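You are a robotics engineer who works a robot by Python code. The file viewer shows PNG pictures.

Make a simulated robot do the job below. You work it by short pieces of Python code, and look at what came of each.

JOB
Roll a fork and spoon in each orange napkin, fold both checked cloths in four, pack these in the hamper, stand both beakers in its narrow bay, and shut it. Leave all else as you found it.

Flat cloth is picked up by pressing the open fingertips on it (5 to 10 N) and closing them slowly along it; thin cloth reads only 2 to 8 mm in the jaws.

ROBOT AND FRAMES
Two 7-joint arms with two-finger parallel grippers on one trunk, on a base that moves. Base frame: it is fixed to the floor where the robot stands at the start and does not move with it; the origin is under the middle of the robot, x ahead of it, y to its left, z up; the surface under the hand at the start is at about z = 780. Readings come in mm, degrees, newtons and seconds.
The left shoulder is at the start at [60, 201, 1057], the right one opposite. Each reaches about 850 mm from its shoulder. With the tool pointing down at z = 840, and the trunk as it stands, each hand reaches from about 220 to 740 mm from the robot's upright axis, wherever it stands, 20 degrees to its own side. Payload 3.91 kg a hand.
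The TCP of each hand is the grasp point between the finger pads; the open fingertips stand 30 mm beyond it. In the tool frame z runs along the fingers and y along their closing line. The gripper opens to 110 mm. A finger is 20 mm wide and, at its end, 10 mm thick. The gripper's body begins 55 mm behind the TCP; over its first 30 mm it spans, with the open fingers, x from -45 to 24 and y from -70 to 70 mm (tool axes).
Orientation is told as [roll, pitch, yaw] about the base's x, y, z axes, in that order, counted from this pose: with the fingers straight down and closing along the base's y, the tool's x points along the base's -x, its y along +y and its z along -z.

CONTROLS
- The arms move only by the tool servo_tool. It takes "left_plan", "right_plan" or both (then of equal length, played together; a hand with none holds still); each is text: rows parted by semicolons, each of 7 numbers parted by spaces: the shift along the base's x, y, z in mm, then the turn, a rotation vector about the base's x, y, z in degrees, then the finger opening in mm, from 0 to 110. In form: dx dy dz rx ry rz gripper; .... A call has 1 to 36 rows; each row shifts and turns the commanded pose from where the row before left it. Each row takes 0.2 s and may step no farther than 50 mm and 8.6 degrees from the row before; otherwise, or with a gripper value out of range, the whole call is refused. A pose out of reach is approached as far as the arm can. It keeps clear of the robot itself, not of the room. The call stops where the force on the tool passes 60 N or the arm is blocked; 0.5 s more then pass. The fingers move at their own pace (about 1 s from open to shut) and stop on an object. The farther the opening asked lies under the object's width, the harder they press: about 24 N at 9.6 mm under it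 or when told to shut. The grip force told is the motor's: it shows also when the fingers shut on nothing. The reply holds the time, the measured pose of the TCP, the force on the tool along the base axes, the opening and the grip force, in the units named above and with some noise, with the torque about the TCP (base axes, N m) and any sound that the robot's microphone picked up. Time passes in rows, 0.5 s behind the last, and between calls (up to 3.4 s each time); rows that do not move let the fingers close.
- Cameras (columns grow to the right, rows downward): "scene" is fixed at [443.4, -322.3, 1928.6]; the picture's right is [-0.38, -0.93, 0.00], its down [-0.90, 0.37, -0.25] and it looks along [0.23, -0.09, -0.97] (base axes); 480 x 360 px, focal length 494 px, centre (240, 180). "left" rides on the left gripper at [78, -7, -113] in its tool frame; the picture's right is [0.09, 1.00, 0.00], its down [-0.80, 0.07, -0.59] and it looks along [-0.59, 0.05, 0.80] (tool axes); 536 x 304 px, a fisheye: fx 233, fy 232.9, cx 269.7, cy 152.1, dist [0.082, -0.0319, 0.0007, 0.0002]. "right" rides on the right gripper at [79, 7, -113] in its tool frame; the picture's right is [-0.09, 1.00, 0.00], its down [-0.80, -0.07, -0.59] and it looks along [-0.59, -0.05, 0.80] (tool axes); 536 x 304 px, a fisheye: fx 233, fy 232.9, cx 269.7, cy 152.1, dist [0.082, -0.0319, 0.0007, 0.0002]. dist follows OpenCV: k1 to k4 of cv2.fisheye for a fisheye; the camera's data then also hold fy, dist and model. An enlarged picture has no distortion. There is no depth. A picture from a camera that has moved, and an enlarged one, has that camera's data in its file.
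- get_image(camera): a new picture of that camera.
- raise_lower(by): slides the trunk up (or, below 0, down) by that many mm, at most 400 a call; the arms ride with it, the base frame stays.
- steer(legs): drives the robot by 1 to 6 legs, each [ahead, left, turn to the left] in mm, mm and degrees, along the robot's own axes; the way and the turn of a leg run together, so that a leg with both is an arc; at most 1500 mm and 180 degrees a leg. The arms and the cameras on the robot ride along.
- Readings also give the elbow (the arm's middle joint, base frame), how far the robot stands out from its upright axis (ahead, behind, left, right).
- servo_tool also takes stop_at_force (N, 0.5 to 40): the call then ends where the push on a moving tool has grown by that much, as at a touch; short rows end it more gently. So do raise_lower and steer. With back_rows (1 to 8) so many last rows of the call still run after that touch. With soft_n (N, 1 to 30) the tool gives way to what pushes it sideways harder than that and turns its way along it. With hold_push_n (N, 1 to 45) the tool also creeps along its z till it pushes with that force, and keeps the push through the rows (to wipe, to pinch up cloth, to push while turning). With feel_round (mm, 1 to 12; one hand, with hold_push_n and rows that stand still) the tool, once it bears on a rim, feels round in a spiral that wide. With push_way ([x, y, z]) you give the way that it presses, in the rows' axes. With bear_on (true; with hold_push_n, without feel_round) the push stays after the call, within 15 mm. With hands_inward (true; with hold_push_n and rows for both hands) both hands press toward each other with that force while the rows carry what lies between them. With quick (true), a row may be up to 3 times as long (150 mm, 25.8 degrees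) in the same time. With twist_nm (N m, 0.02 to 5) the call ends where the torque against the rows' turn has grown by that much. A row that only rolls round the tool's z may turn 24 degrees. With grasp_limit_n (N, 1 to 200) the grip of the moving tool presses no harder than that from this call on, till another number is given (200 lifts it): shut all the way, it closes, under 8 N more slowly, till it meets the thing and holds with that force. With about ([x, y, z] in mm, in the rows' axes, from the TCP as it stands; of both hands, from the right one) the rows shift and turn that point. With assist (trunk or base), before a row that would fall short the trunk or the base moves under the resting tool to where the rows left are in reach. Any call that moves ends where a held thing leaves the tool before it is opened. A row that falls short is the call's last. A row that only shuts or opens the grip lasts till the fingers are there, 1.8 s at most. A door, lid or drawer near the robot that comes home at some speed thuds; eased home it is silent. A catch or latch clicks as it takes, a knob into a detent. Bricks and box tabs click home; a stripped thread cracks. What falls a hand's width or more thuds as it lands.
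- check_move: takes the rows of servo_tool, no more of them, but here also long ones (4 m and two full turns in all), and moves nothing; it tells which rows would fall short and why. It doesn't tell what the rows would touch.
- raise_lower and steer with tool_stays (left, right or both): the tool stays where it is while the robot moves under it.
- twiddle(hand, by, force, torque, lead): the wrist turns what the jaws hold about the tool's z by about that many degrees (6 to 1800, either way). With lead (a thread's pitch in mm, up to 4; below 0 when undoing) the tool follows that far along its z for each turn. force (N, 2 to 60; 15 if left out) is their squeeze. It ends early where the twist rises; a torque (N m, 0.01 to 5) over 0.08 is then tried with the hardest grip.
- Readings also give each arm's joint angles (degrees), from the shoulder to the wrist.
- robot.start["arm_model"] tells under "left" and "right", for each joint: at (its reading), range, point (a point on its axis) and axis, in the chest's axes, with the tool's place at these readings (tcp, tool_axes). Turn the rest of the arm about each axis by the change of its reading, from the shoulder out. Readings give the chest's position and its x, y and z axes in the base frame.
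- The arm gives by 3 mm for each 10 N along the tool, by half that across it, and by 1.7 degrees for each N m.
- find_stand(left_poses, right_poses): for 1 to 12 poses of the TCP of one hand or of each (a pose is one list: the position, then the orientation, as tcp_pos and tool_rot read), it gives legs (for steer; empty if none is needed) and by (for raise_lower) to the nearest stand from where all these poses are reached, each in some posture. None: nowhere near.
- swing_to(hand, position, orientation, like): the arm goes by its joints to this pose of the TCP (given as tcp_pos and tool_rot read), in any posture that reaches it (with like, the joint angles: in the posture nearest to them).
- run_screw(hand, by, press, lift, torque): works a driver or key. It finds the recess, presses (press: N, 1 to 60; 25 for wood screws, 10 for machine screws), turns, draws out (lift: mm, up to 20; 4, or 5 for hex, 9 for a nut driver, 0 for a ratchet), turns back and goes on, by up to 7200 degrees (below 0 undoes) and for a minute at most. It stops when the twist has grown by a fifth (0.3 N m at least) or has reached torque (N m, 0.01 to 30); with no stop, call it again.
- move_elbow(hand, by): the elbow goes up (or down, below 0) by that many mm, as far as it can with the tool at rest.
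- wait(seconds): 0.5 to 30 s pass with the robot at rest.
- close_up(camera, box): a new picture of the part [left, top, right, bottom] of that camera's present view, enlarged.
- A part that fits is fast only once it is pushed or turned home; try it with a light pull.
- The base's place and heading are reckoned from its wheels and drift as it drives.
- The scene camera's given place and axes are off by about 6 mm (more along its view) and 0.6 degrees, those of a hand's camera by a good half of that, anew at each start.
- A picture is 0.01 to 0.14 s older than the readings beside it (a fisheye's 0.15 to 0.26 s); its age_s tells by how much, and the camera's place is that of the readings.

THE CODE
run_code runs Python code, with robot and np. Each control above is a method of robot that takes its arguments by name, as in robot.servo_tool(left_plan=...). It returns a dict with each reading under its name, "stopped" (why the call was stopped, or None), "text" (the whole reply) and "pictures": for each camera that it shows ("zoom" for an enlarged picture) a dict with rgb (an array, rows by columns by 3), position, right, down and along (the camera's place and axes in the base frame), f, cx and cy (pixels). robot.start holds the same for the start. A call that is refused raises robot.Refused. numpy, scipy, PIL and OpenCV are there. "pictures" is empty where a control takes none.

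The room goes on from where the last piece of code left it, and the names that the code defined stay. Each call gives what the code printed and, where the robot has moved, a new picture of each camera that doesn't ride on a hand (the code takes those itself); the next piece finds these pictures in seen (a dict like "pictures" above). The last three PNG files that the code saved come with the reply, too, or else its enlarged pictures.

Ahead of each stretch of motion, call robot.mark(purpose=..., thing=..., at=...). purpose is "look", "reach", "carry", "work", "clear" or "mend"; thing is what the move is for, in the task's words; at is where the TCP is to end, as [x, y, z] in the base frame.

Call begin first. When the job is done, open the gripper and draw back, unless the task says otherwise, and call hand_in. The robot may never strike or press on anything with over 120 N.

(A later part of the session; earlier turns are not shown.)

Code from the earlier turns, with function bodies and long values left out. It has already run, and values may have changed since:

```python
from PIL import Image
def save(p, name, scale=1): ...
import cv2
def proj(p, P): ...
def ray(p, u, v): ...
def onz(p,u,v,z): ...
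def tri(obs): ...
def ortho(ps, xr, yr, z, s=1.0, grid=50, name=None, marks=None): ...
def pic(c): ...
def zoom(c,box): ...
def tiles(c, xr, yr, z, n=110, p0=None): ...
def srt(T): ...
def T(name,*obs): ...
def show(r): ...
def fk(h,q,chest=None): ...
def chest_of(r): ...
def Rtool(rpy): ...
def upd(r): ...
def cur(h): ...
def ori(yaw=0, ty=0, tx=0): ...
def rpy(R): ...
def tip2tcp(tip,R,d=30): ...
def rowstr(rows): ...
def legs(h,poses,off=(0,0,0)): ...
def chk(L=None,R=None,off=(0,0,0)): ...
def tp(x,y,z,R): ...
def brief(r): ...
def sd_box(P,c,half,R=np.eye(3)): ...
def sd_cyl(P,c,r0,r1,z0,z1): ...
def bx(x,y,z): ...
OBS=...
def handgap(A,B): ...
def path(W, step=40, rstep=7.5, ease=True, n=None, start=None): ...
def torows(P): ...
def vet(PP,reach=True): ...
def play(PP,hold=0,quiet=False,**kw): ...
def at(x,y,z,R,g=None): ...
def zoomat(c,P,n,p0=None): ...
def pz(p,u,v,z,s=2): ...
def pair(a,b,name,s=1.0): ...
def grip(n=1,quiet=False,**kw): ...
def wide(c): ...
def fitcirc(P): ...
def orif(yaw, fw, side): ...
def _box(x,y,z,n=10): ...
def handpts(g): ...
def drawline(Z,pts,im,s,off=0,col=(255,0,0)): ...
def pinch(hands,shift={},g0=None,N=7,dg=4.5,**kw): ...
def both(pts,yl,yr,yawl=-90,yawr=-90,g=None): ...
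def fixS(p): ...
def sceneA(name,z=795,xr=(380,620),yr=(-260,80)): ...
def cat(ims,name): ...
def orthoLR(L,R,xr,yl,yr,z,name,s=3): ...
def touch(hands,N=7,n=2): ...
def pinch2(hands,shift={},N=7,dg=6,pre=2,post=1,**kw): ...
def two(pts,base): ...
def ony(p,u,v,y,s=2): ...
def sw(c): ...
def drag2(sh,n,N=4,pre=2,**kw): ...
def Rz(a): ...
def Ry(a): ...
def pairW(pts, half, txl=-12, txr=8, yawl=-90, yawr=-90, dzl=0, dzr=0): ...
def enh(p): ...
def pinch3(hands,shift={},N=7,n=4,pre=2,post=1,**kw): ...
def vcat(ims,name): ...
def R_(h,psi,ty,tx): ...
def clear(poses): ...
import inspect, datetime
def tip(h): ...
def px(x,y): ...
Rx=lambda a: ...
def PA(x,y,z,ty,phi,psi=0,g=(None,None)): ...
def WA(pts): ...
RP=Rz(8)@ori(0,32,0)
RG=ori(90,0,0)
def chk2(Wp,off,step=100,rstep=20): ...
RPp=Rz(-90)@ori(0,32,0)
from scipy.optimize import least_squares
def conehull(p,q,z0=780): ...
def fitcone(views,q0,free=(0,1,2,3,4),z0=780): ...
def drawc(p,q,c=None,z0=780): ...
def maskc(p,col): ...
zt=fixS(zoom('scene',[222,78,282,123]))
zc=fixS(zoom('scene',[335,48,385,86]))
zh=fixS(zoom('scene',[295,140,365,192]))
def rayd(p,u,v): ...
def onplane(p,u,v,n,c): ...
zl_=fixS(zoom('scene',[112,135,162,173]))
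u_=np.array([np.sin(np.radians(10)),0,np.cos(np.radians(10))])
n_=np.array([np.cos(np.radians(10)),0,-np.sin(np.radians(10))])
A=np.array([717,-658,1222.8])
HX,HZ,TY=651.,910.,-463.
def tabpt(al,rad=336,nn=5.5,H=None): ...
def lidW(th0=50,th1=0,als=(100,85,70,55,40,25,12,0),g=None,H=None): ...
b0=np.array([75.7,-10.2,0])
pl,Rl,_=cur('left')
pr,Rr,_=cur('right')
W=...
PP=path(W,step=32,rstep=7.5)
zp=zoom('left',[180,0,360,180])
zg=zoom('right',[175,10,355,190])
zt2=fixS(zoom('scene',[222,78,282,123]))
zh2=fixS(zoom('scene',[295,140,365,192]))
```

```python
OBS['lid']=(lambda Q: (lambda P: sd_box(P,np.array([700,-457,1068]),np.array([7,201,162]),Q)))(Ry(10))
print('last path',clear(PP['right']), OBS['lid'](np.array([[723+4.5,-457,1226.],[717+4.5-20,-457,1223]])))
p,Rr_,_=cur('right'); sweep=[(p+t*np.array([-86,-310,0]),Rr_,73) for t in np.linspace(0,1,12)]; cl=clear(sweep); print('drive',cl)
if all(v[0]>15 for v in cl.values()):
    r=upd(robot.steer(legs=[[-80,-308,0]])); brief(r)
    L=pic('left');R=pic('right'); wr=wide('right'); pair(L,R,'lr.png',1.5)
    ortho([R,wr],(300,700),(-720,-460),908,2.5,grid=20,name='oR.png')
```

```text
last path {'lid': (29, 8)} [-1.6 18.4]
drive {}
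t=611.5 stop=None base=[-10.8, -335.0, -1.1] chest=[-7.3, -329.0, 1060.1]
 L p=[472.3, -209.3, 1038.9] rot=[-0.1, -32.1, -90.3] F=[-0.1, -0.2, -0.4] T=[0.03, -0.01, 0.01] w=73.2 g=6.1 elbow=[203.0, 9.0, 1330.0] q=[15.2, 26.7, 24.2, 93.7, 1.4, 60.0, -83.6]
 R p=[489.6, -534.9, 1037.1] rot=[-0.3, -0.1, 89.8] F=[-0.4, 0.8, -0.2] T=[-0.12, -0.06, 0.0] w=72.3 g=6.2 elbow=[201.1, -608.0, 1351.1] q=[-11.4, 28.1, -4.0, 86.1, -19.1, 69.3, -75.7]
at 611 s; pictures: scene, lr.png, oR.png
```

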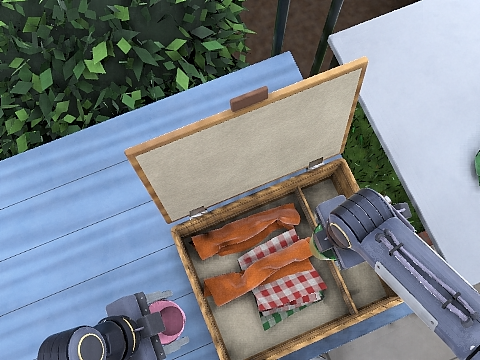

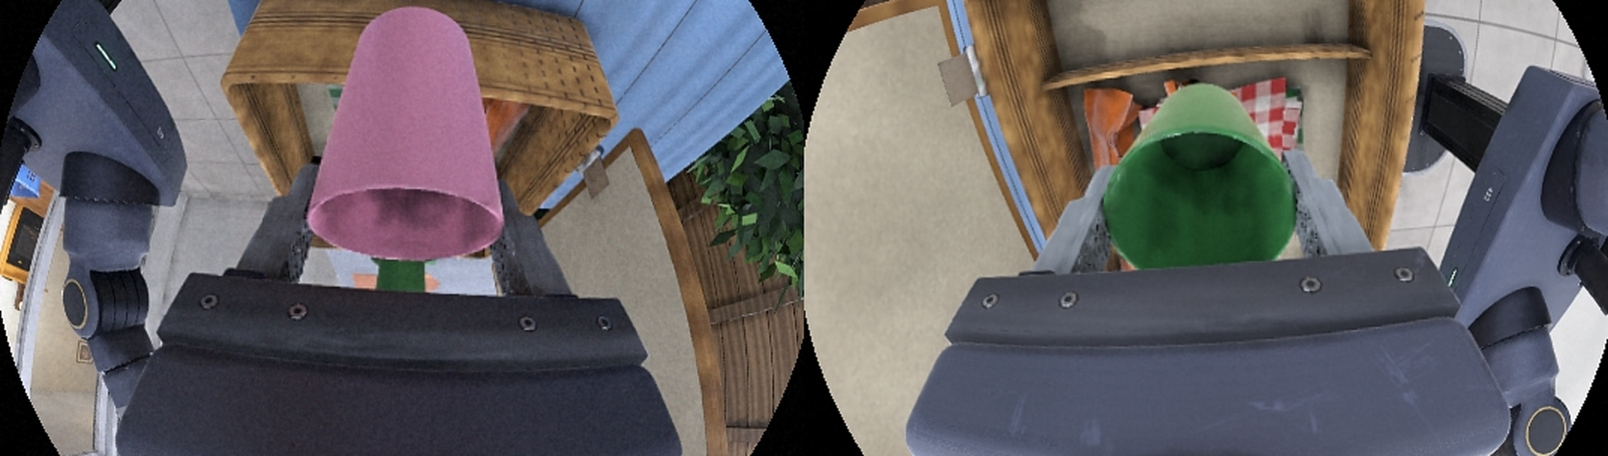

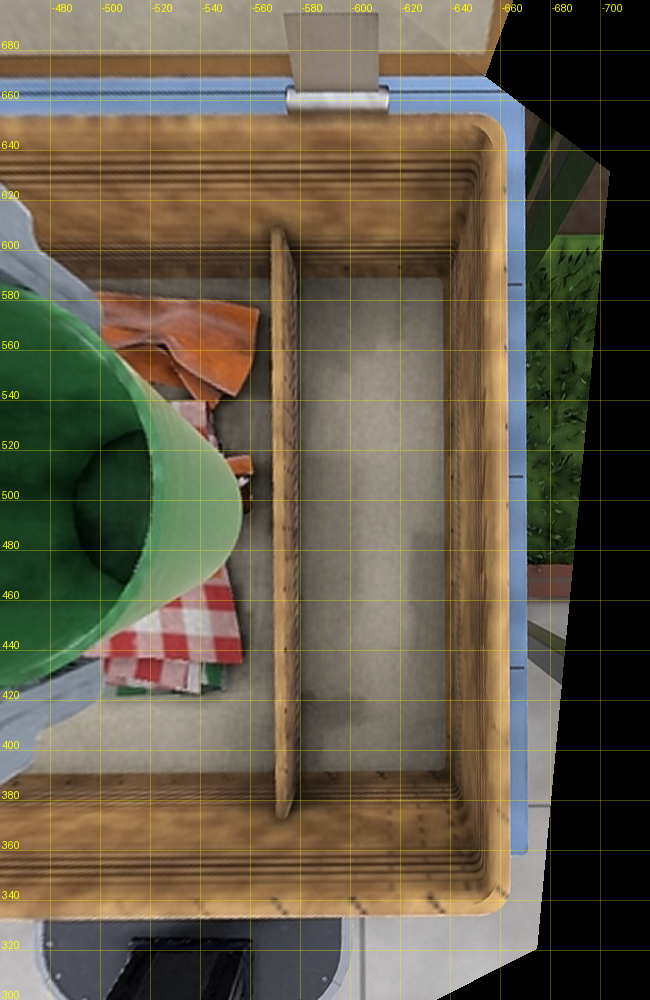

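```python
ortho([R,wr],(310,680),(-690,-520),838,2.6,grid=20,name='o1.png')
ortho([R,wr],(310,680),(-690,-520),788,2.6,grid=20,name='o2.png')
ortho([L],(310,680),(-400,-230),908,2.6,grid=20,name='o3.png')
cat(['o3.png','o1.png','o2.png'],'o.png')
T_=[fixS(zoom('scene',b)) for b in ([270,150,370,225],[300,200,400,275],[300,250,420,340])]
ortho(T_,(310,680),(-690,-520),838,2.6,grid=20,name='o1.png')
ortho(T_,(310,680),(-690,-520),788,2.6,grid=20,name='o2.png')
cat(['o1.png','o2.png'],'os.png'); Image.open('o.png').save('o.png')
```

```text
at 611 s; pictures: o2.png, os.png, o.png
```

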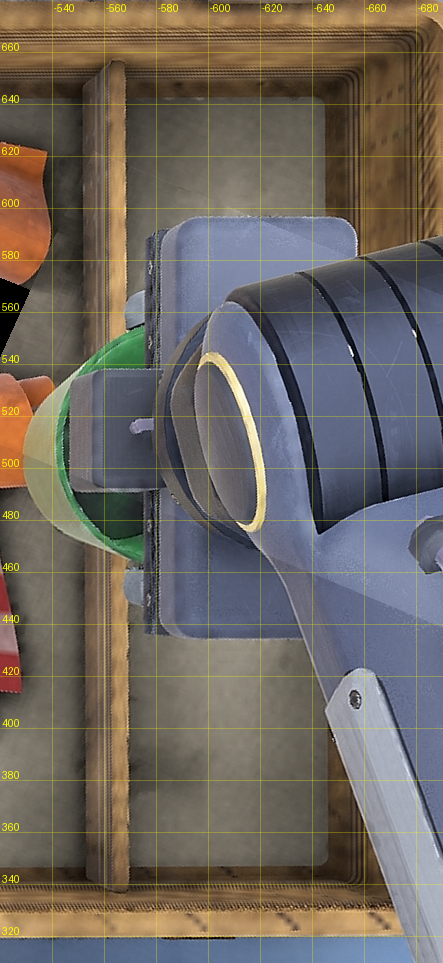

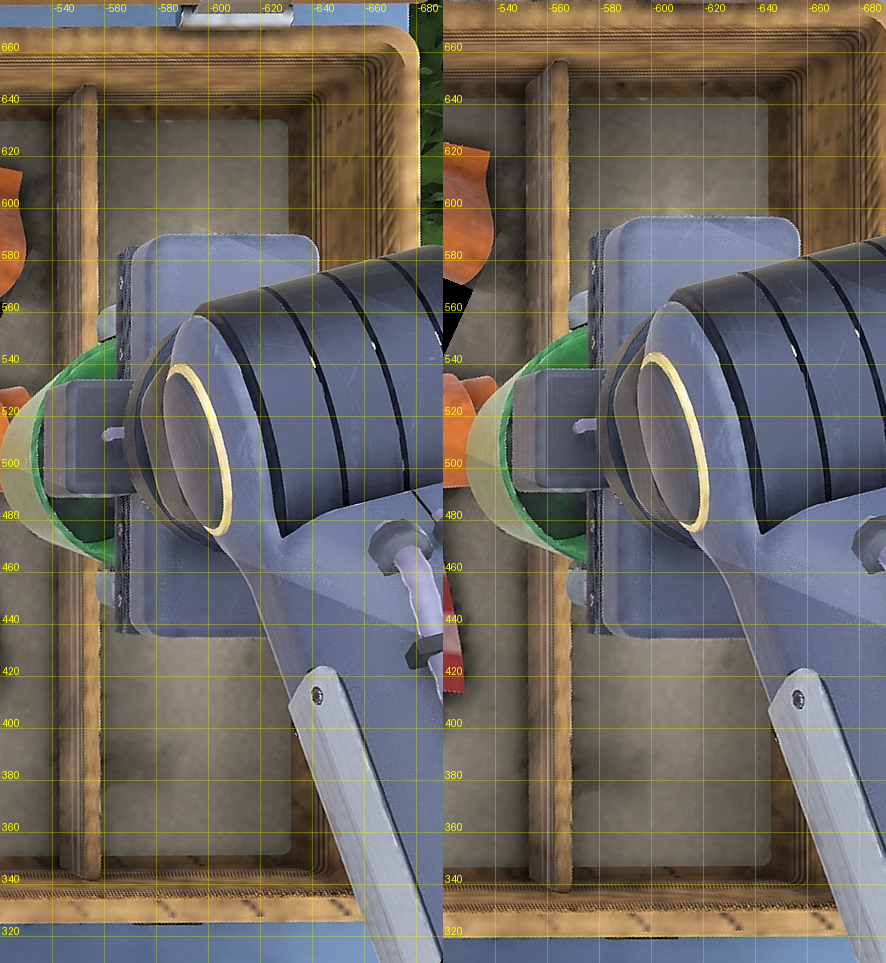

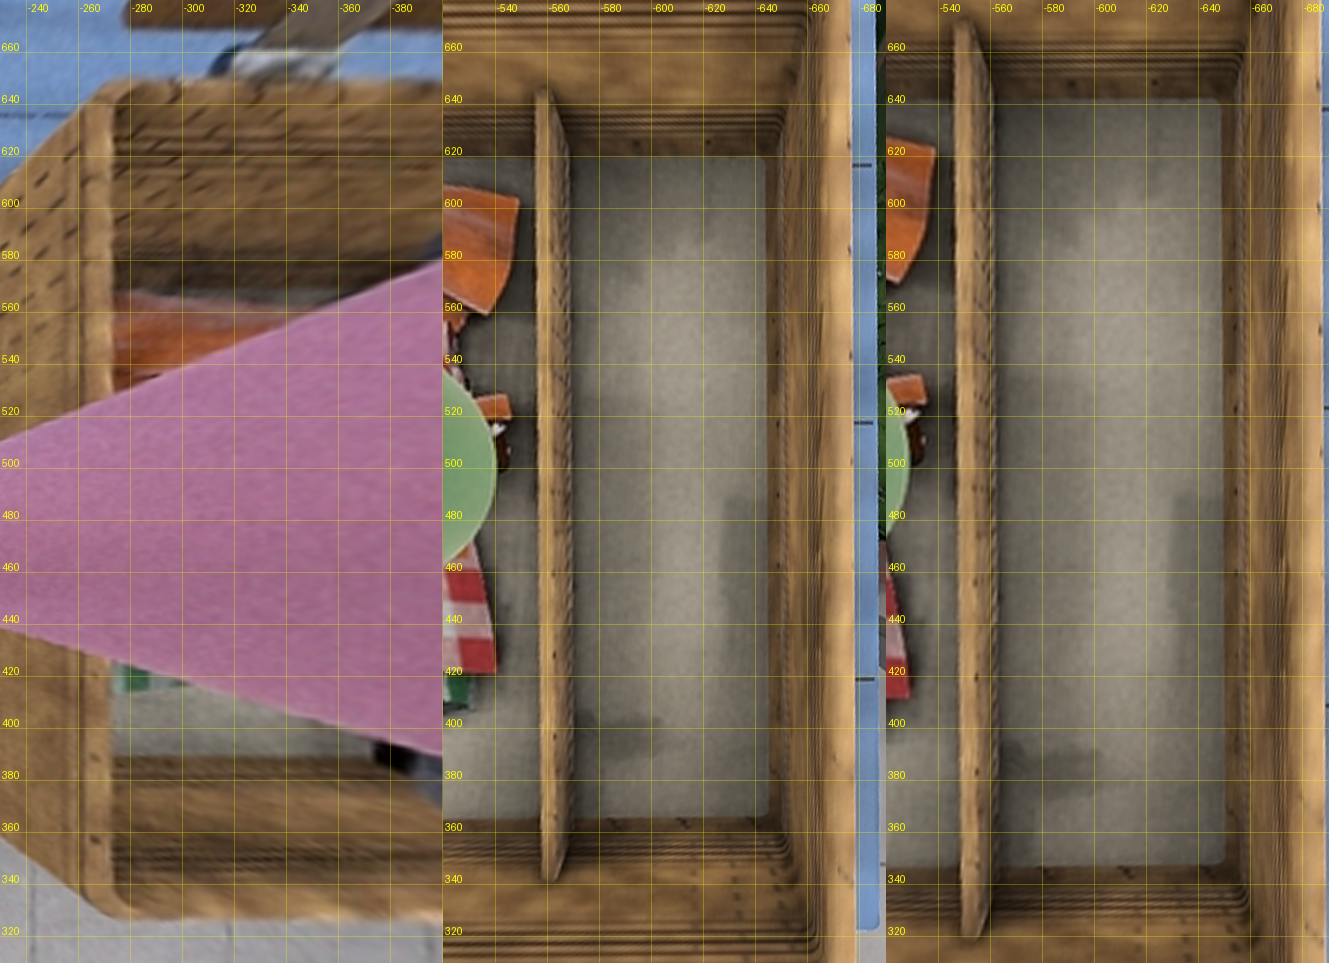

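```python
OFF=np.array([-9.5,-5.,0])
W={'right':[([528,-585,1020],RG,0),([548,-602.7,970],RG,0),([549,-602.7,930],RG,0),([549,-602.7,893],RG,0)],
   'left':[([462,-250,1040],RPp,0),([450,-300,1040],RPp,0),([444,-330,1040],RPp,0),([440,-350,1040],RPp,0)]}
PP=path(W,step=26,rstep=7); vet(PP)
ok=all(v[0]>6 for h in PP for v in clear([(p,R,73) for p,R,g in PP[h]]).values()); print(ok,[clear([(p,R,80) for p,R,g in PP[h]]) for h in PP])
if ok:
    robot.mark(purpose='carry',thing='green beaker into the narrow bay',at=[549,-603,883])
    r=play(PP,hold=1)
    R=pic('right'); wr=wide('right'); save(wr,'w.png',1.5)
```

```text
right 9 rows; clearance {'wallR': (37, 8)}
left 9 rows; clearance {}
hand gap 193
every row is in reach
True [{'wallR': (37, 8), 'wallF': (34, 8)}, {}]
t=614.2 stop=None base=[-10.9, -335.2, -1.1] chest=[-7.4, -330.2, 1060.1]
 L p=[439.2, -350.8, 1040.5] rot=[-0.2, -32.0, -89.8] F=[-0.1, 0.2, -0.5] T=[-0.01, 0.0, 0.01] w=73.2 g=5.9 elbow=[229.0, -43.0, 1336.0] q=[-3.4, 30.9, 24.7, 97.7, -2.3, 48.2, -63.3]
 R p=[548.7, -602.8, 893.7] rot=[-0.4, -0.2, 89.8] F=[-0.3, 0.7, -0.2] T=[-0.1, -0.03, 0.0] w=72.3 g=6.7 elbow=[289.0, -624.0, 1278.0] q=[1.8, 46.2, -5.5, 78.2, -19.4, 54.8, -85.2]
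  >> left joints allow a turn about the tool's z of: [150.0, -280.0] | right joints allow a turn about the tool's z of: [300.0, -100.0]
at 614 s; pictures: scene, w.png
```

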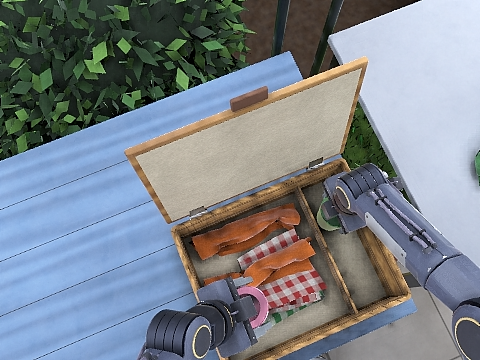

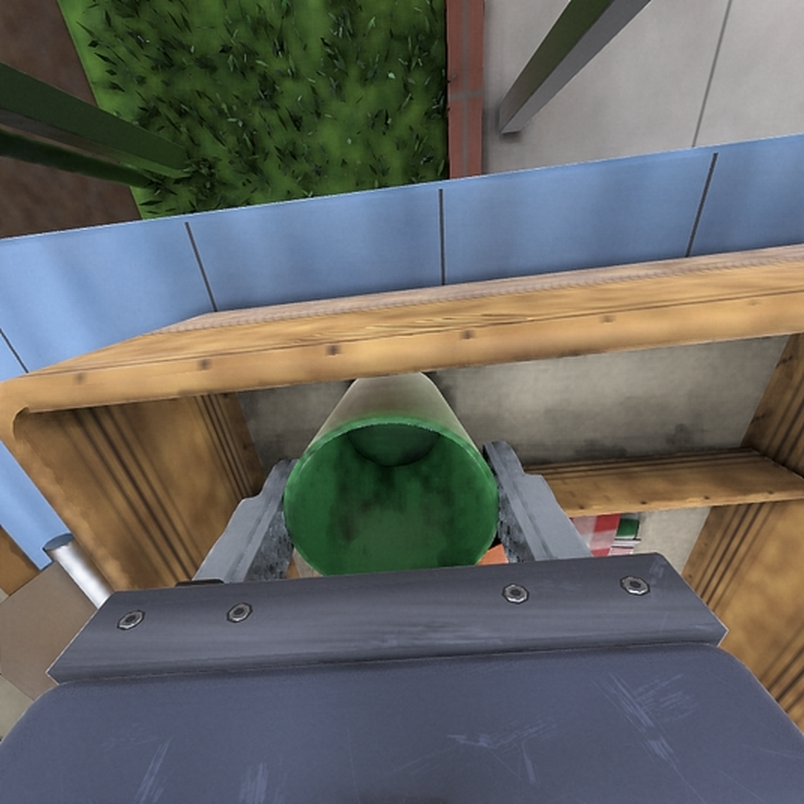

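```python
r=upd(robot.servo_tool(right_plan=rowstr([[0,0,-4,0,0,0,0],[0,0,-3,0,0,0,0],[0,0,-2.5,0,0,0,0],[0,0,-2,0,0,0,0],[0,0,-1.5,0,0,0,0]]),stop_at_force=2.5)); brief(r)
```

```text
t=615.7 stop=stopped in row 5 (right hand): the force on the tool changed by as much as was asked; the commanded pose now lies on the row's line, as far along as the tool got base=[-10.9, -335.2, -1.1] chest=[-7.4, -330.3, 1060.0]
 L p=[439.2, -350.8, 1040.4] rot=[-0.2, -32.0, -89.8] F=[-0.3, -0.2, -0.2] T=[0.04, -0.03, 0.02] w=73.2 g=6.3 elbow=[229.0, -43.0, 1336.0] q=[-3.4, 31.0, 24.7, 97.7, -2.3, 48.2, -63.3]
 R p=[548.8, -603.1, 883.3] rot=[-0.3, -0.2, 89.8] F=[-0.5, 0.8, -0.2] T=[-0.13, -0.07, 0.0] w=72.3 g=6.1 elbow=[293.0, -624.0, 1273.0] q=[2.2, 47.2, -5.5, 78.3, -19.6, 53.6, -85.1]
  >> right joints allow a turn about the tool's z of: [300.0, -100.0] | stopped in row 5 (right hand): the force on the tool changed by as much as was asked; the commanded pose now lies on the row's line, as far along as the tool got
at 616 s; pictures: scene
```

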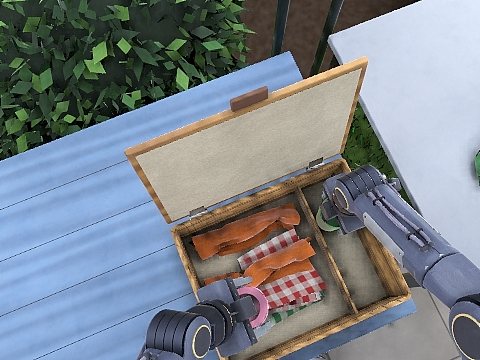

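```python
robot.mark(purpose='clear',thing='green beaker',at=[552,-600,1060])
r=grip(1,right=92,grasp_limit_n=200)
HX,HZ,TY=652.5,910.,-462.
R50=ori(0,50,0); pre=tabpt(100)-(21+70)*R50[:,2]; print(pre)
W={'right':[([549,-603,935],RG,92),([552,-600,1060],RG,92),([562,-565,1200],Rz(0)@ori(55,18,0),92),([605,-495,1292],ori(15,42,0),92),(pre,R50,92)],
   'left':[([439,-353,1040],RPp,0),([437,-372,1040],RPp,0),([432,-445,1040],RPp,0),([426,-565,1030],RPp,0),([424,-603,985],RPp,0)]}
PP=path(W,step=36,rstep=7.8); vet(PP)
print([clear([(p,R,80) for p,R,g in PP['left']])])
```

```text
t=616.5 stop=None base=[-10.9, -335.2, -1.1] chest=[-7.4, -330.2, 1060.1]
 L p=[439.2, -350.8, 1040.5] rot=[-0.2, -32.0, -89.8] F=[-0.4, 0.1, -0.3] T=[0.0, -0.04, 0.03] w=73.2 g=5.8 elbow=[228.0, -43.0, 1336.0] q=[-3.4, 30.9, 24.7, 97.7, -2.3, 48.2, -63.3]
 R p=[548.8, -603.0, 883.5] rot=[-0.3, -0.2, 89.8] F=[-0.7, 0.9, 0.0] T=[-0.13, -0.09, 0.0] w=92.4 g=0.0 elbow=[293.0, -624.0, 1273.0] q=[2.2, 47.2, -5.5, 78.3, -19.6, 53.7, -85.2]
  >> right joints allow a turn about the tool's z of: [300.0, -100.0]
[ 646.6 -462.  1298.4]
right 20 rows; clearance {'wallR': (37, 1), 'wallF': (29, 1)}
left 20 rows; clearance {}
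hand gap 40
every row is in reach
[{}]
at 617 s; pictures: scene
```

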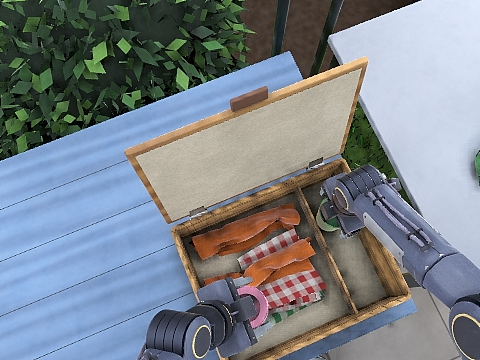

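```python
W['left']=[([439,-352,1040],RPp,0),([438,-362,1040],RPp,0),([434,-410,1040],RPp,0),([427,-530,1035],RPp,0),([424,-602,995],RPp,0)]
PP=path(W,step=36,rstep=7.8); g_=handgap(PP['left'],PP['right']); print(g_,len(PP['left']))
chkt=robot.check_move(**{h+'_plan':rowstr(torows(P)[:36]) for h,P in PP.items()})['text']; print(chkt)
if g_>45 and 'every row' in chkt:
    robot.mark(purpose='carry',thing='pink beaker into the narrow bay',at=[424,-603,884])
    r=play(PP,hold=1)
    L=pic('left');R=pic('right'); pair(L,R,'lr.png',1.5); wl=wide('left')
    ortho([L,wl],(310,680),(-690,-520),838,2.6,grid=20,name='o1.png')
    ortho([L,wl],(310,680),(-690,-520),908,2.6,grid=20,name='o2.png')
    cat(['o1.png','o2.png'],'o.png'); pair(L,R,'lr.png',1.5)
```

```text
41 21
every row is in reach
at 617 s; pictures: scene
```

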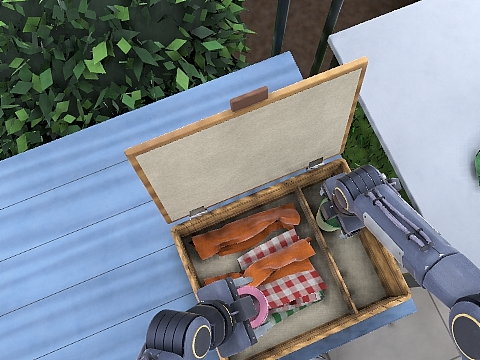

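```python
for i,(a,b) in enumerate(zip(PP['left'],PP['right'])): print(i,handgap([a],[b]),a[0].round(0),b[0].round(0))
```

```text
0 191 [ 439. -351. 1040.] [ 549. -603.  884.]
1 195 [ 439. -351. 1040.] [ 549. -603.  903.]
2 198 [ 439. -352. 1040.] [ 549. -603.  939.]
3 197 [ 439. -354. 1040.] [ 550. -603.  975.]
4 200 [ 439. -357. 1040.] [ 550. -602. 1010.]
5 202 [ 438. -360. 1040.] [ 551. -601. 1046.]
6 197 [ 438. -366. 1040.] [ 553. -598. 1082.]
7 189 [ 437. -374. 1040.] [ 554. -592. 1115.]
8 178 [ 436. -382. 1040.] [ 556. -586. 1140.]
9 162 [ 436. -390. 1040.] [ 558. -580. 1161.]
10 149 [ 435. -399. 1040.] [ 559. -573. 1180.]
11 140 [ 434. -410. 1040.] [ 562. -565. 1200.]
12 131 [ 433. -424. 1040.] [ 566. -556. 1220.]
13 123 [ 432. -441. 1040.] [ 571. -545. 1240.]
14 110 [ 431. -460. 1039.] [ 577. -534. 1257.]
15 94 [ 430. -481. 1038.] [ 585. -522. 1273.]
16 77 [ 428. -504. 1037.] [ 594. -509. 1284.]
17 57 [ 427. -529. 1035.] [ 605. -495. 1292.]
18 41 [ 426. -559. 1024.] [ 620. -481. 1296.]
19 65 [ 425. -589. 1004.] [ 638. -468. 1298.]
20 77 [ 424. -602.  995.] [ 647. -462. 1298.]
at 617 s; pictures: none, as the robot has not moved
```

```python
W['right']=[([549,-603,935],RG,92),([552,-602,1060],RG,92),([565,-585,1205],ori(55,18,0),92),([612,-535,1300],ori(15,42,0),92),(pre+[0,-35,12],R50,92)]
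PP=path(W,step=36,rstep=7.8); g_=handgap(PP['left'],PP['right']); print(g_,len(PP['left']),clear(PP['right']))
chkt=robot.check_move(**{h+'_plan':rowstr(torows(P)[:36]) for h,P in PP.items()})['text']; print(chkt)
if g_>50 and 'every row' in chkt:
    robot.mark(purpose='carry',thing='pink beaker into the narrow bay',at=[424,-603,884])
    r=play(PP,hold=1)
    L=pic('left');R=pic('right'); pair(L,R,'lr.png',1.5); wl=wide('left')
    ortho([L,wl],(310,680),(-690,-520),838,2.6,grid=20,name='o1.png')
    ortho([L,wl],(310,680),(-690,-520),908,2.6,grid=20,name='o2.png')
    cat(['o1.png','o2.png'],'o.png'); pair(L,R,'lr.png',1.5)
```

```text
64 21 {'wallR': (37, 1), 'wallF': (29, 1)}
every row is in reach
t=621.7 stop=None base=[-10.9, -335.2, -1.1] chest=[-7.6, -330.8, 1060.1]
 L p=[423.9, -602.3, 994.8] rot=[0.2, -32.1, -90.1] F=[-0.5, 0.2, -0.7] T=[-0.03, -0.06, 0.04] w=73.2 g=5.2 elbow=[289.0, -232.0, 1280.0] q=[-35.1, 59.3, 17.7, 71.5, -10.4, 41.8, -38.8]
 R p=[646.7, -497.4, 1309.8] rot=[-0.3, -49.9, 0.5] F=[-0.6, 0.9, 0.6] T=[-0.1, 0.02, -0.1] w=92.4 g=0.1 elbow=[191.0, -558.0, 1365.0] q=[-29.6, 29.5, -16.0, 52.0, -22.8, 55.6, 13.5]
  >> left joints allow a turn about the tool's z of: [160.0, -250.0] | right joints allow a turn about the tool's z of: [180.0, -190.0]
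at 622 s; pictures: scene, o2.png, o.png, lr.png
```

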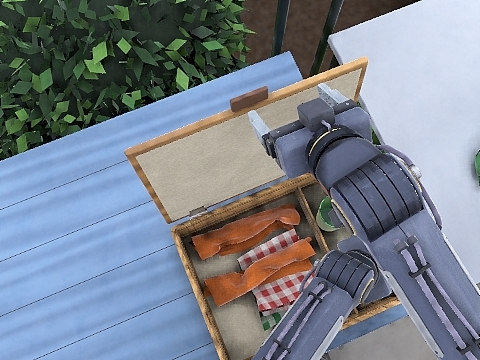

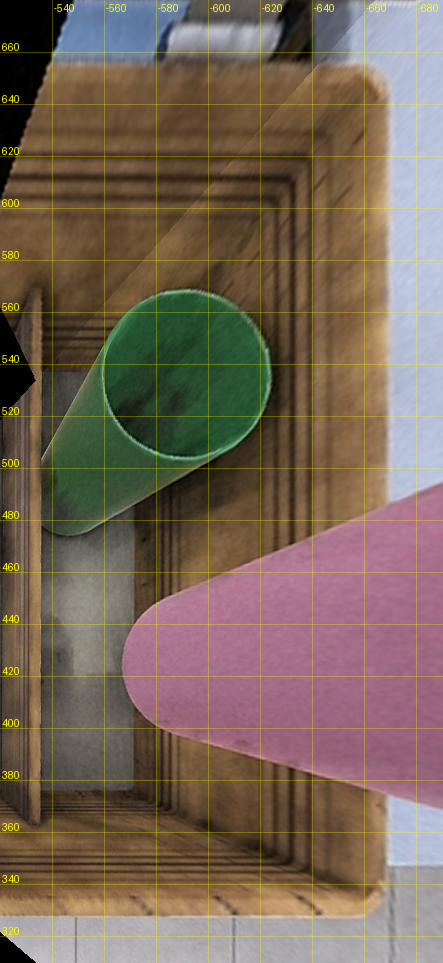

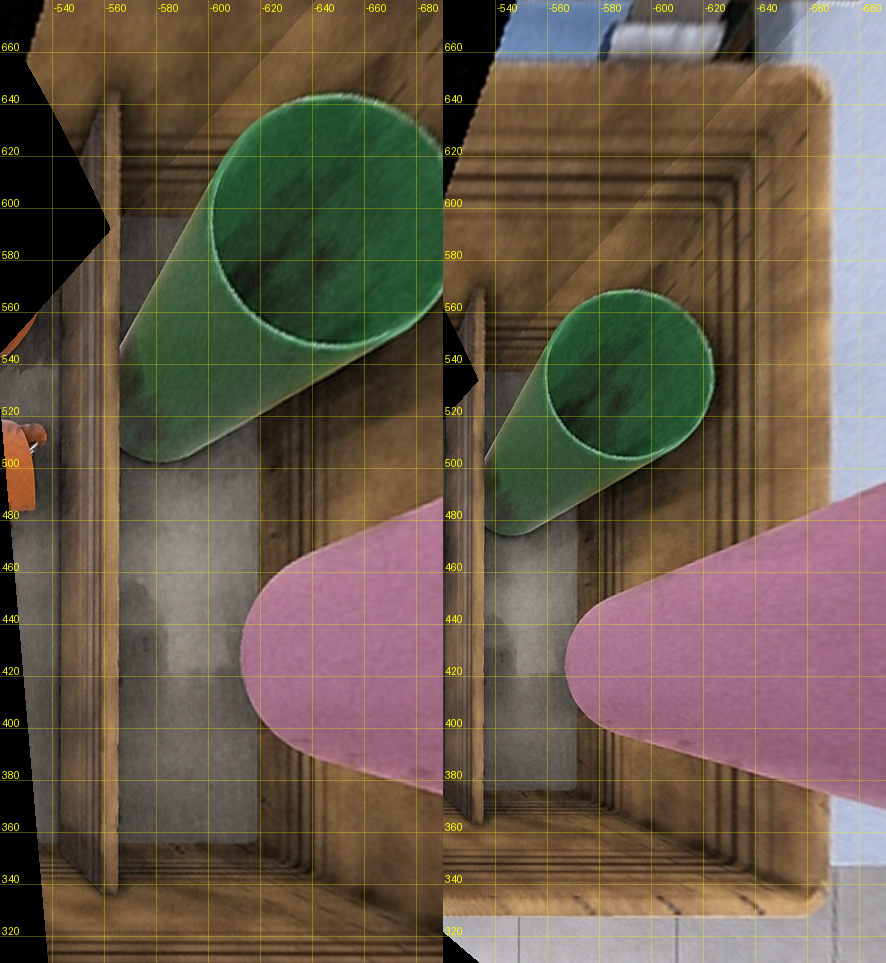

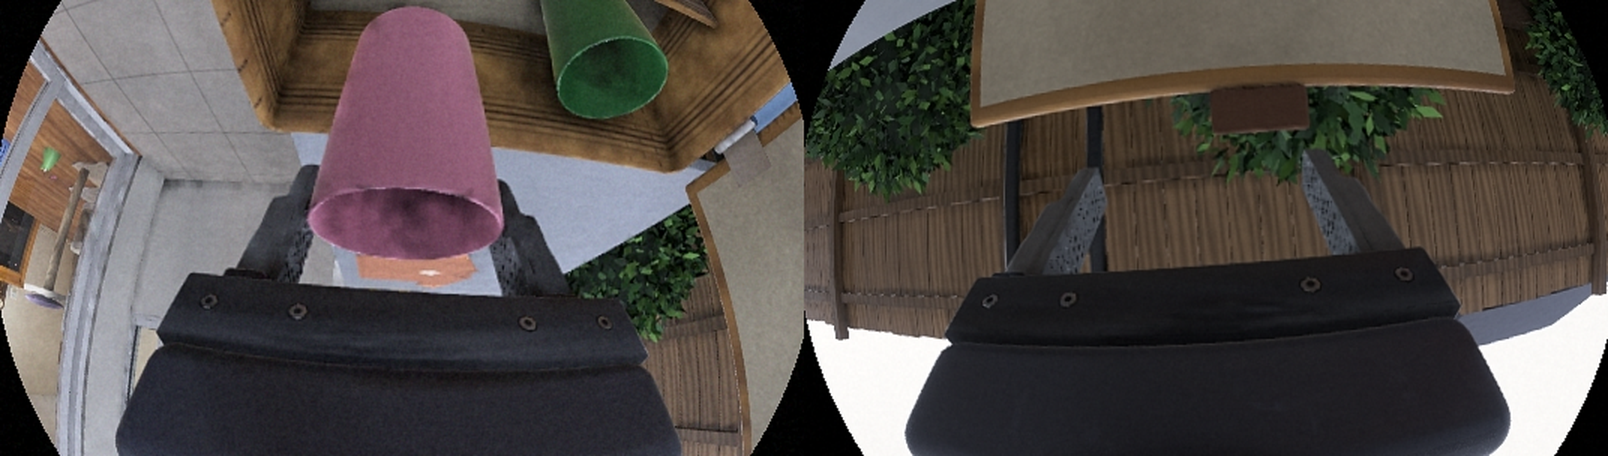

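```python
PP=path({'left':[([424,-605.3,950],RPp,0),([424,-605.5,894],RPp,0)]},step=24); cl=clear([(p,R,92) for p,R,g in PP['left']]+[(np.array([424,-605.5,883]),RPp,92)]); print(cl)
if all(v[0]>6 for v in cl.values()):
    r=play(PP,quiet=True)
    if not r['stopped']:
        r=upd(robot.servo_tool(left_plan=rowstr([[0,0,-4,0,0,0,0],[0,0,-3,0,0,0,0],[0,0,-2.5,0,0,0,0],[0,0,-2,0,0,0,0],[0,0,-1.5,0,0,0,0]]),stop_at_force=2.5)); brief(r)
    L=pic('left'); save(L,'l.png',1.6)
```

```text
{'wallR': (21, 4), 'wallN': (21, 7)}
t=624.8 stop=stopped in row 5 (left hand): the force on the tool changed by as much as was asked; the commanded pose now lies on the row's line, as far along as the tool got base=[-10.9, -335.2, -1.1] chest=[-7.5, -330.8, 1060.0]
 L p=[424.1, -605.2, 884.5] rot=[0.1, -32.0, -90.0] F=[-0.5, -0.4, -0.2] T=[0.04, -0.06, 0.03] w=73.2 g=5.9 elbow=[319.0, -254.0, 1229.0] q=[-32.5, 69.8, 16.2, 74.1, -12.4, 29.5, -41.6]
 R p=[646.1, -497.6, 1309.8] rot=[-0.3, -49.9, 0.5] F=[-0.4, 0.8, 0.8] T=[-0.08, 0.06, -0.09] w=92.4 g=0.1 elbow=[190.0, -559.0, 1365.0] q=[-29.7, 29.4, -16.0, 52.1, -22.8, 55.6, 13.5]
  >> left joints allow a turn about the tool's z of: [160.0, -260.0] | stopped in row 5 (left hand): the force on the tool changed by as much as was asked; the commanded pose now lies on the row's line, as far along as the tool got
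at 625 s; pictures: scene, l.png
```

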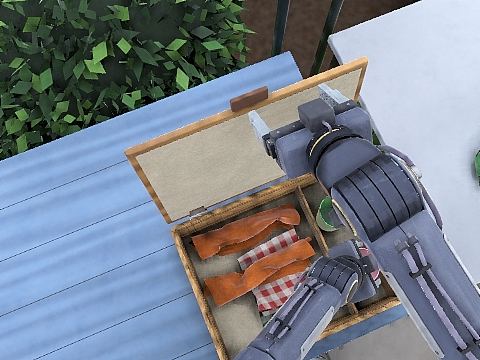

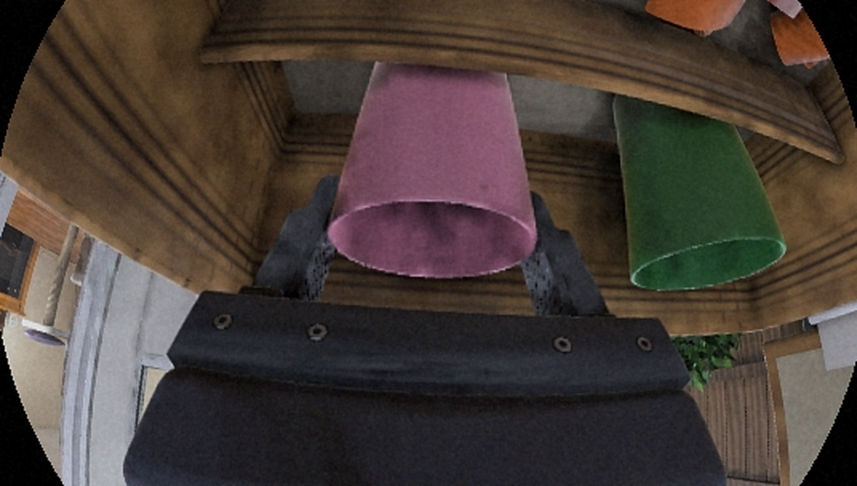

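```python
robot.mark(purpose='clear',thing='pink beaker',at=[430,-120,1020])
r=grip(1,left=90,grasp_limit_n=200,quiet=True); print(cur('left')[2])
R=pic('right'); ztab=zoom('right',[260,30,350,120]); zc1=zoom('right',[95,40,155,100]); zc2=zoom('right',[440,20,500,80])
save(ztab,'t.png',1.6); pair(zc1,zc2,'c.png',1.4)
```

```text
90.3
at 626 s; pictures: scene, t.png, c.png
```

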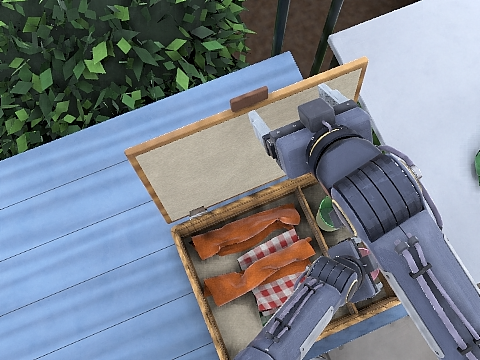

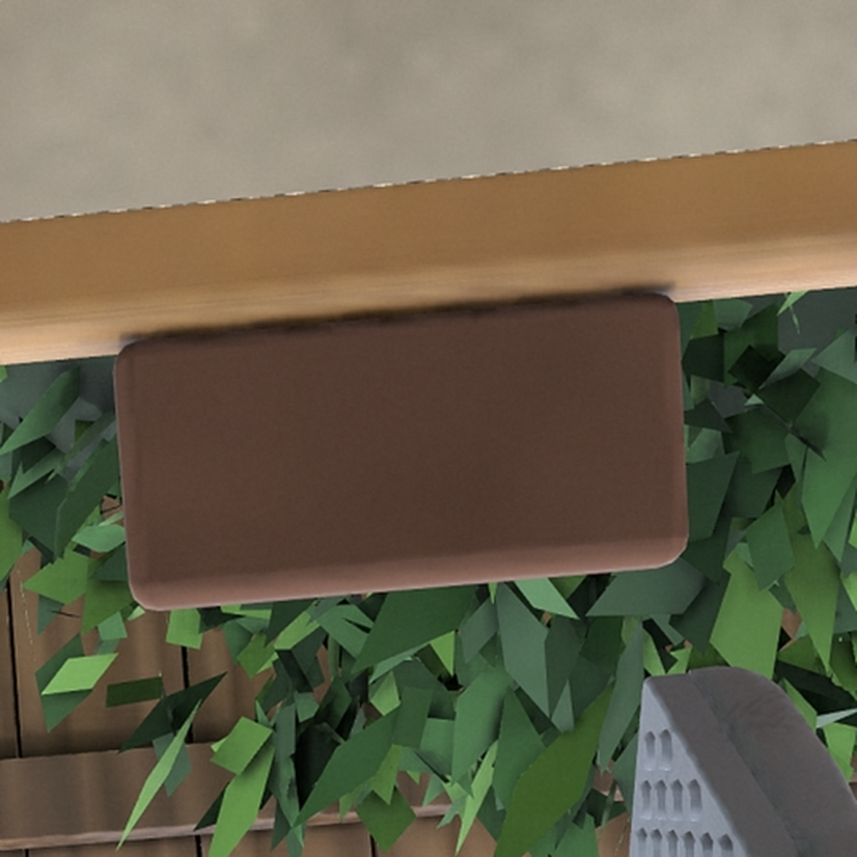

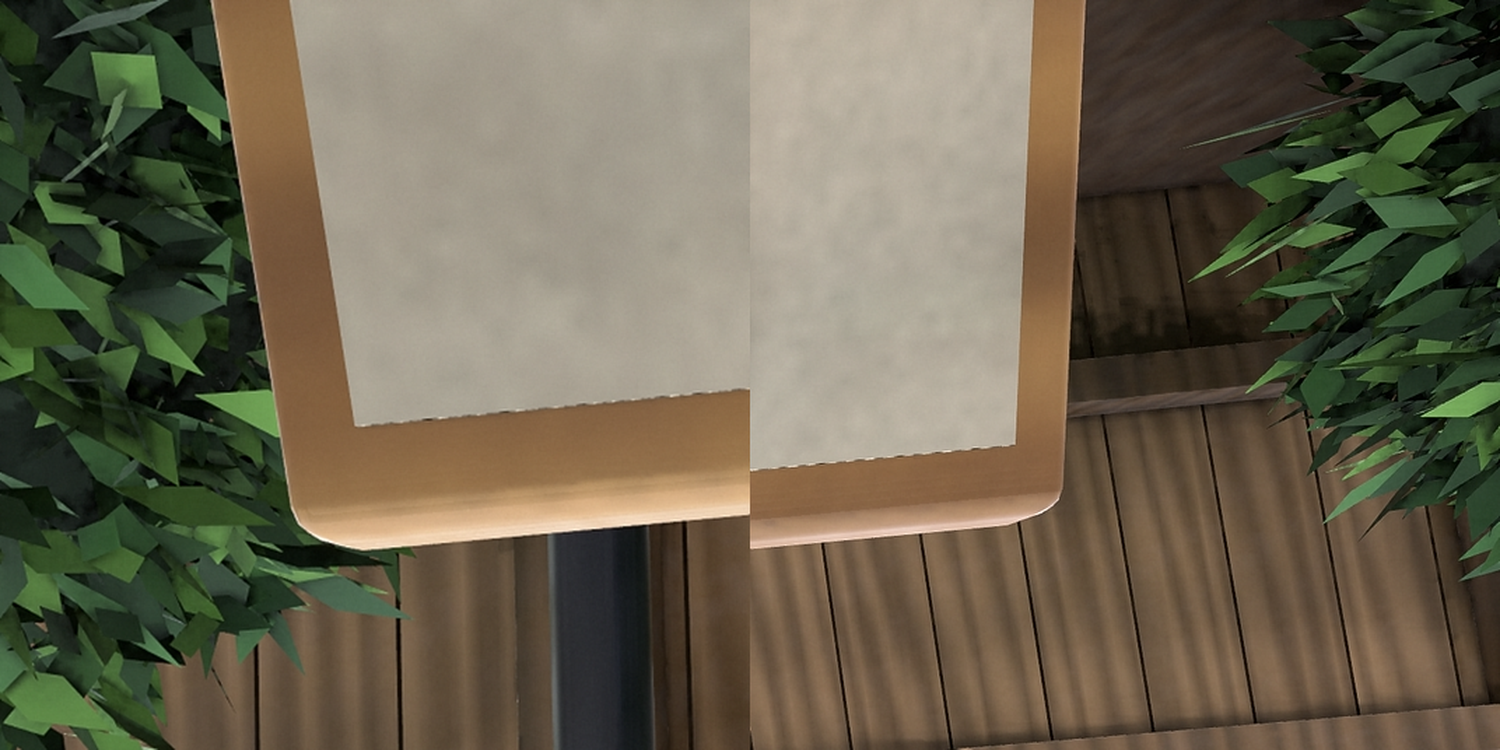

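```python
sR=onplane(zc,516/2,376/2,n_,A); sL=onplane(zl_,446/2,410/2,n_,A); print('scene liner',sL.round(1),sR.round(1),np.linalg.norm(sL-sR).round(1))
o,d1=rayd(zc1,355/1.4,427/1.4); o,d2=rayd(zc2,(1016-750)/1.4,444/1.4)
Wd=np.linalg.norm(sL-sR)
f=lambda t:[np.linalg.norm(t[0]*d1-t[1]*d2)-Wd,(t[0]*d1[0]-t[1]*d2[0])-(sR[0]-sL[0])]
t=least_squares(f,[240,300]).x; cR,cL=o+t[0]*d1,o+t[1]*d2; print('right cam liner',cL.round(1),cR.round(1),'diff',(cL-sL).round(1),(cR-sR).round(1))
mid=(cL+cR)/2
for nm,(x,y) in dict(baseR=(117,347),baseL=(679,297),topR=(133,604),topL=(688,555),topMid=(415,589),baseMid=(400,316)).items():
    P=onplane(ztab,x/1.6,y/1.6,n_,mid+2*n_); print(nm,P.round(1),round((P-mid)@u_,1))
# fingertip as seen, for the camera's bias
p,Rr_,w=cur('right'); print('pred tip px',[np.round(proj(ztab,p+Rr_@np.array([xx,w/2,30.]))*1.6) for xx in (10,8)],'seen (647,680)')
```

```text
scene liner [ 714.5 -265.2 1208.5] [ 715.2 -649.1 1212.5] 384.0
right cam liner [ 705.8 -272.1 1212.3] [ 706.5 -656.1 1214. ] diff [-8.7 -6.9  3.8] [-8.7 -6.9  1.5]
baseR [ 710.5 -493.7 1226.1] 13.5
baseL [ 710.5 -433.7 1226.1] 13.5
topR [ 715.2 -493.9 1252.8] 40.7
topL [ 715.1 -433.8 1252.5] 40.3
topMid [ 715.3 -463.2 1253.7] 41.5
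baseMid [ 710.4 -463.2 1225.5] 12.9
pred tip px [array([662., 708.]), array([659., 731.])] seen (647,680)
at 626 s; pictures: none, as the robot has not moved
```

```python
HX,HZ,TY=653.5,909.,-461.
RAD,NN=341.5,5.5
def lidpose(al,th0=50,th1=5,g=None):
    th=th1+(th0-th1)*al/100; R=ori(0,th,0); return (tabpt(al,RAD,NN)-20*R[:,2],R,g)
gp,gR,_=lidpose(100); print(gp,tabpt(100,RAD,NN),tabpt(0,RAD,NN))
pr_=cur('right')[0]
W={'left':[([424,-588,925],RPp,90),([425,-520,990],RPp,90),([428,-330,1005],RPp,90),([430,-110,1005],RPp,90)],
   'right':[(pr_+[0,3,0],R50,92),(pr_+[3,14,-4],R50,92),(gp-45*gR[:,2],R50,90),(gp,R50,84)]}
PP=path(W,step=38,rstep=7.8); g_=handgap(PP['left'],PP['right']); cl={h:clear(P) for h,P in PP.items()}; print(g_,len(PP['left']),cl)
chkt=robot.check_move(**{h+'_plan':rowstr(torows(P)[:36]) for h,P in PP.items()})['text']; print(chkt)
```

```text
[ 702.9 -461.  1257.2] [ 718.2 -461.  1244.4] [ 312.  -461.   914.5]
92 17 {'left': {'wallR': (22, 0), 'wallN': (22, 0)}, 'right': {'lid': (3, 16)}}
every row is in reach
at 626 s; pictures: scene
```

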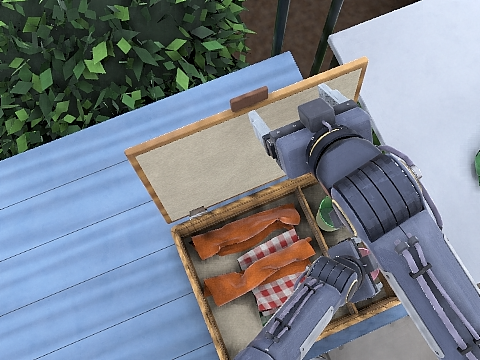

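```python
W['right'][-1]=(gp-12*gR[:,2],R50,84)
PP=path(W,step=38,rstep=7.8)
robot.mark(purpose='reach',thing="hamper lid's tab",at=gp.round(0).tolist())
r=play(PP,hold=1)
ztab=zoom('right',[195,30,345,180])
im=np.ascontiguousarray(ztab['rgb']).copy()
for yy in (-30,30):
    for rr in (325,350):
        u,v=proj(ztab,tabpt(100,rr,1)+[0,yy,0]); cv2.circle(im,(int(u),int(v)),3,(255,255,0),-1)
p,Rr_,w=cur('right')
for s in (-1,1):
    u,v=proj(ztab,p+Rr_@np.array([10,s*w/2,30.])); cv2.circle(im,(int(u),int(v)),3,(0,255,255),-1)
save(dict(ztab,rgb=im),'t.png',1.7)
zs=zoom('scene',[215,60,305,130]); save(zs,'s.png',2)
L=pic('left'); save(L,'l.png',1.6)
```

```text
t=630.3 stop=None base=[-10.9, -335.2, -1.1] chest=[-7.7, -329.3, 1060.1]
 L p=[429.5, -110.4, 1005.2] rot=[0.0, -32.0, -90.0] F=[0.0, 0.1, 0.3] T=[0.03, -0.01, 0.0] w=90.3 g=0.0 elbow=[158.0, 44.0, 1331.0] q=[35.3, 21.5, 28.5, 101.4, 2.1, 60.6, -98.7]
 R p=[693.1, -460.9, 1266.2] rot=[0.3, -49.9, 0.0] F=[-0.6, 1.2, 0.5] T=[-0.12, 0.01, -0.13] w=83.4 g=0.1 elbow=[235.0, -532.0, 1341.0] q=[-28.0, 39.1, -15.5, 46.5, -22.1, 52.1, 16.1]
  >> left joints allow a turn about the tool's z of: [130.0, -290.0] | right joints allow a turn about the tool's z of: [170.0, -200.0]
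at 630 s; pictures: scene, t.png, s.png, l.png
```

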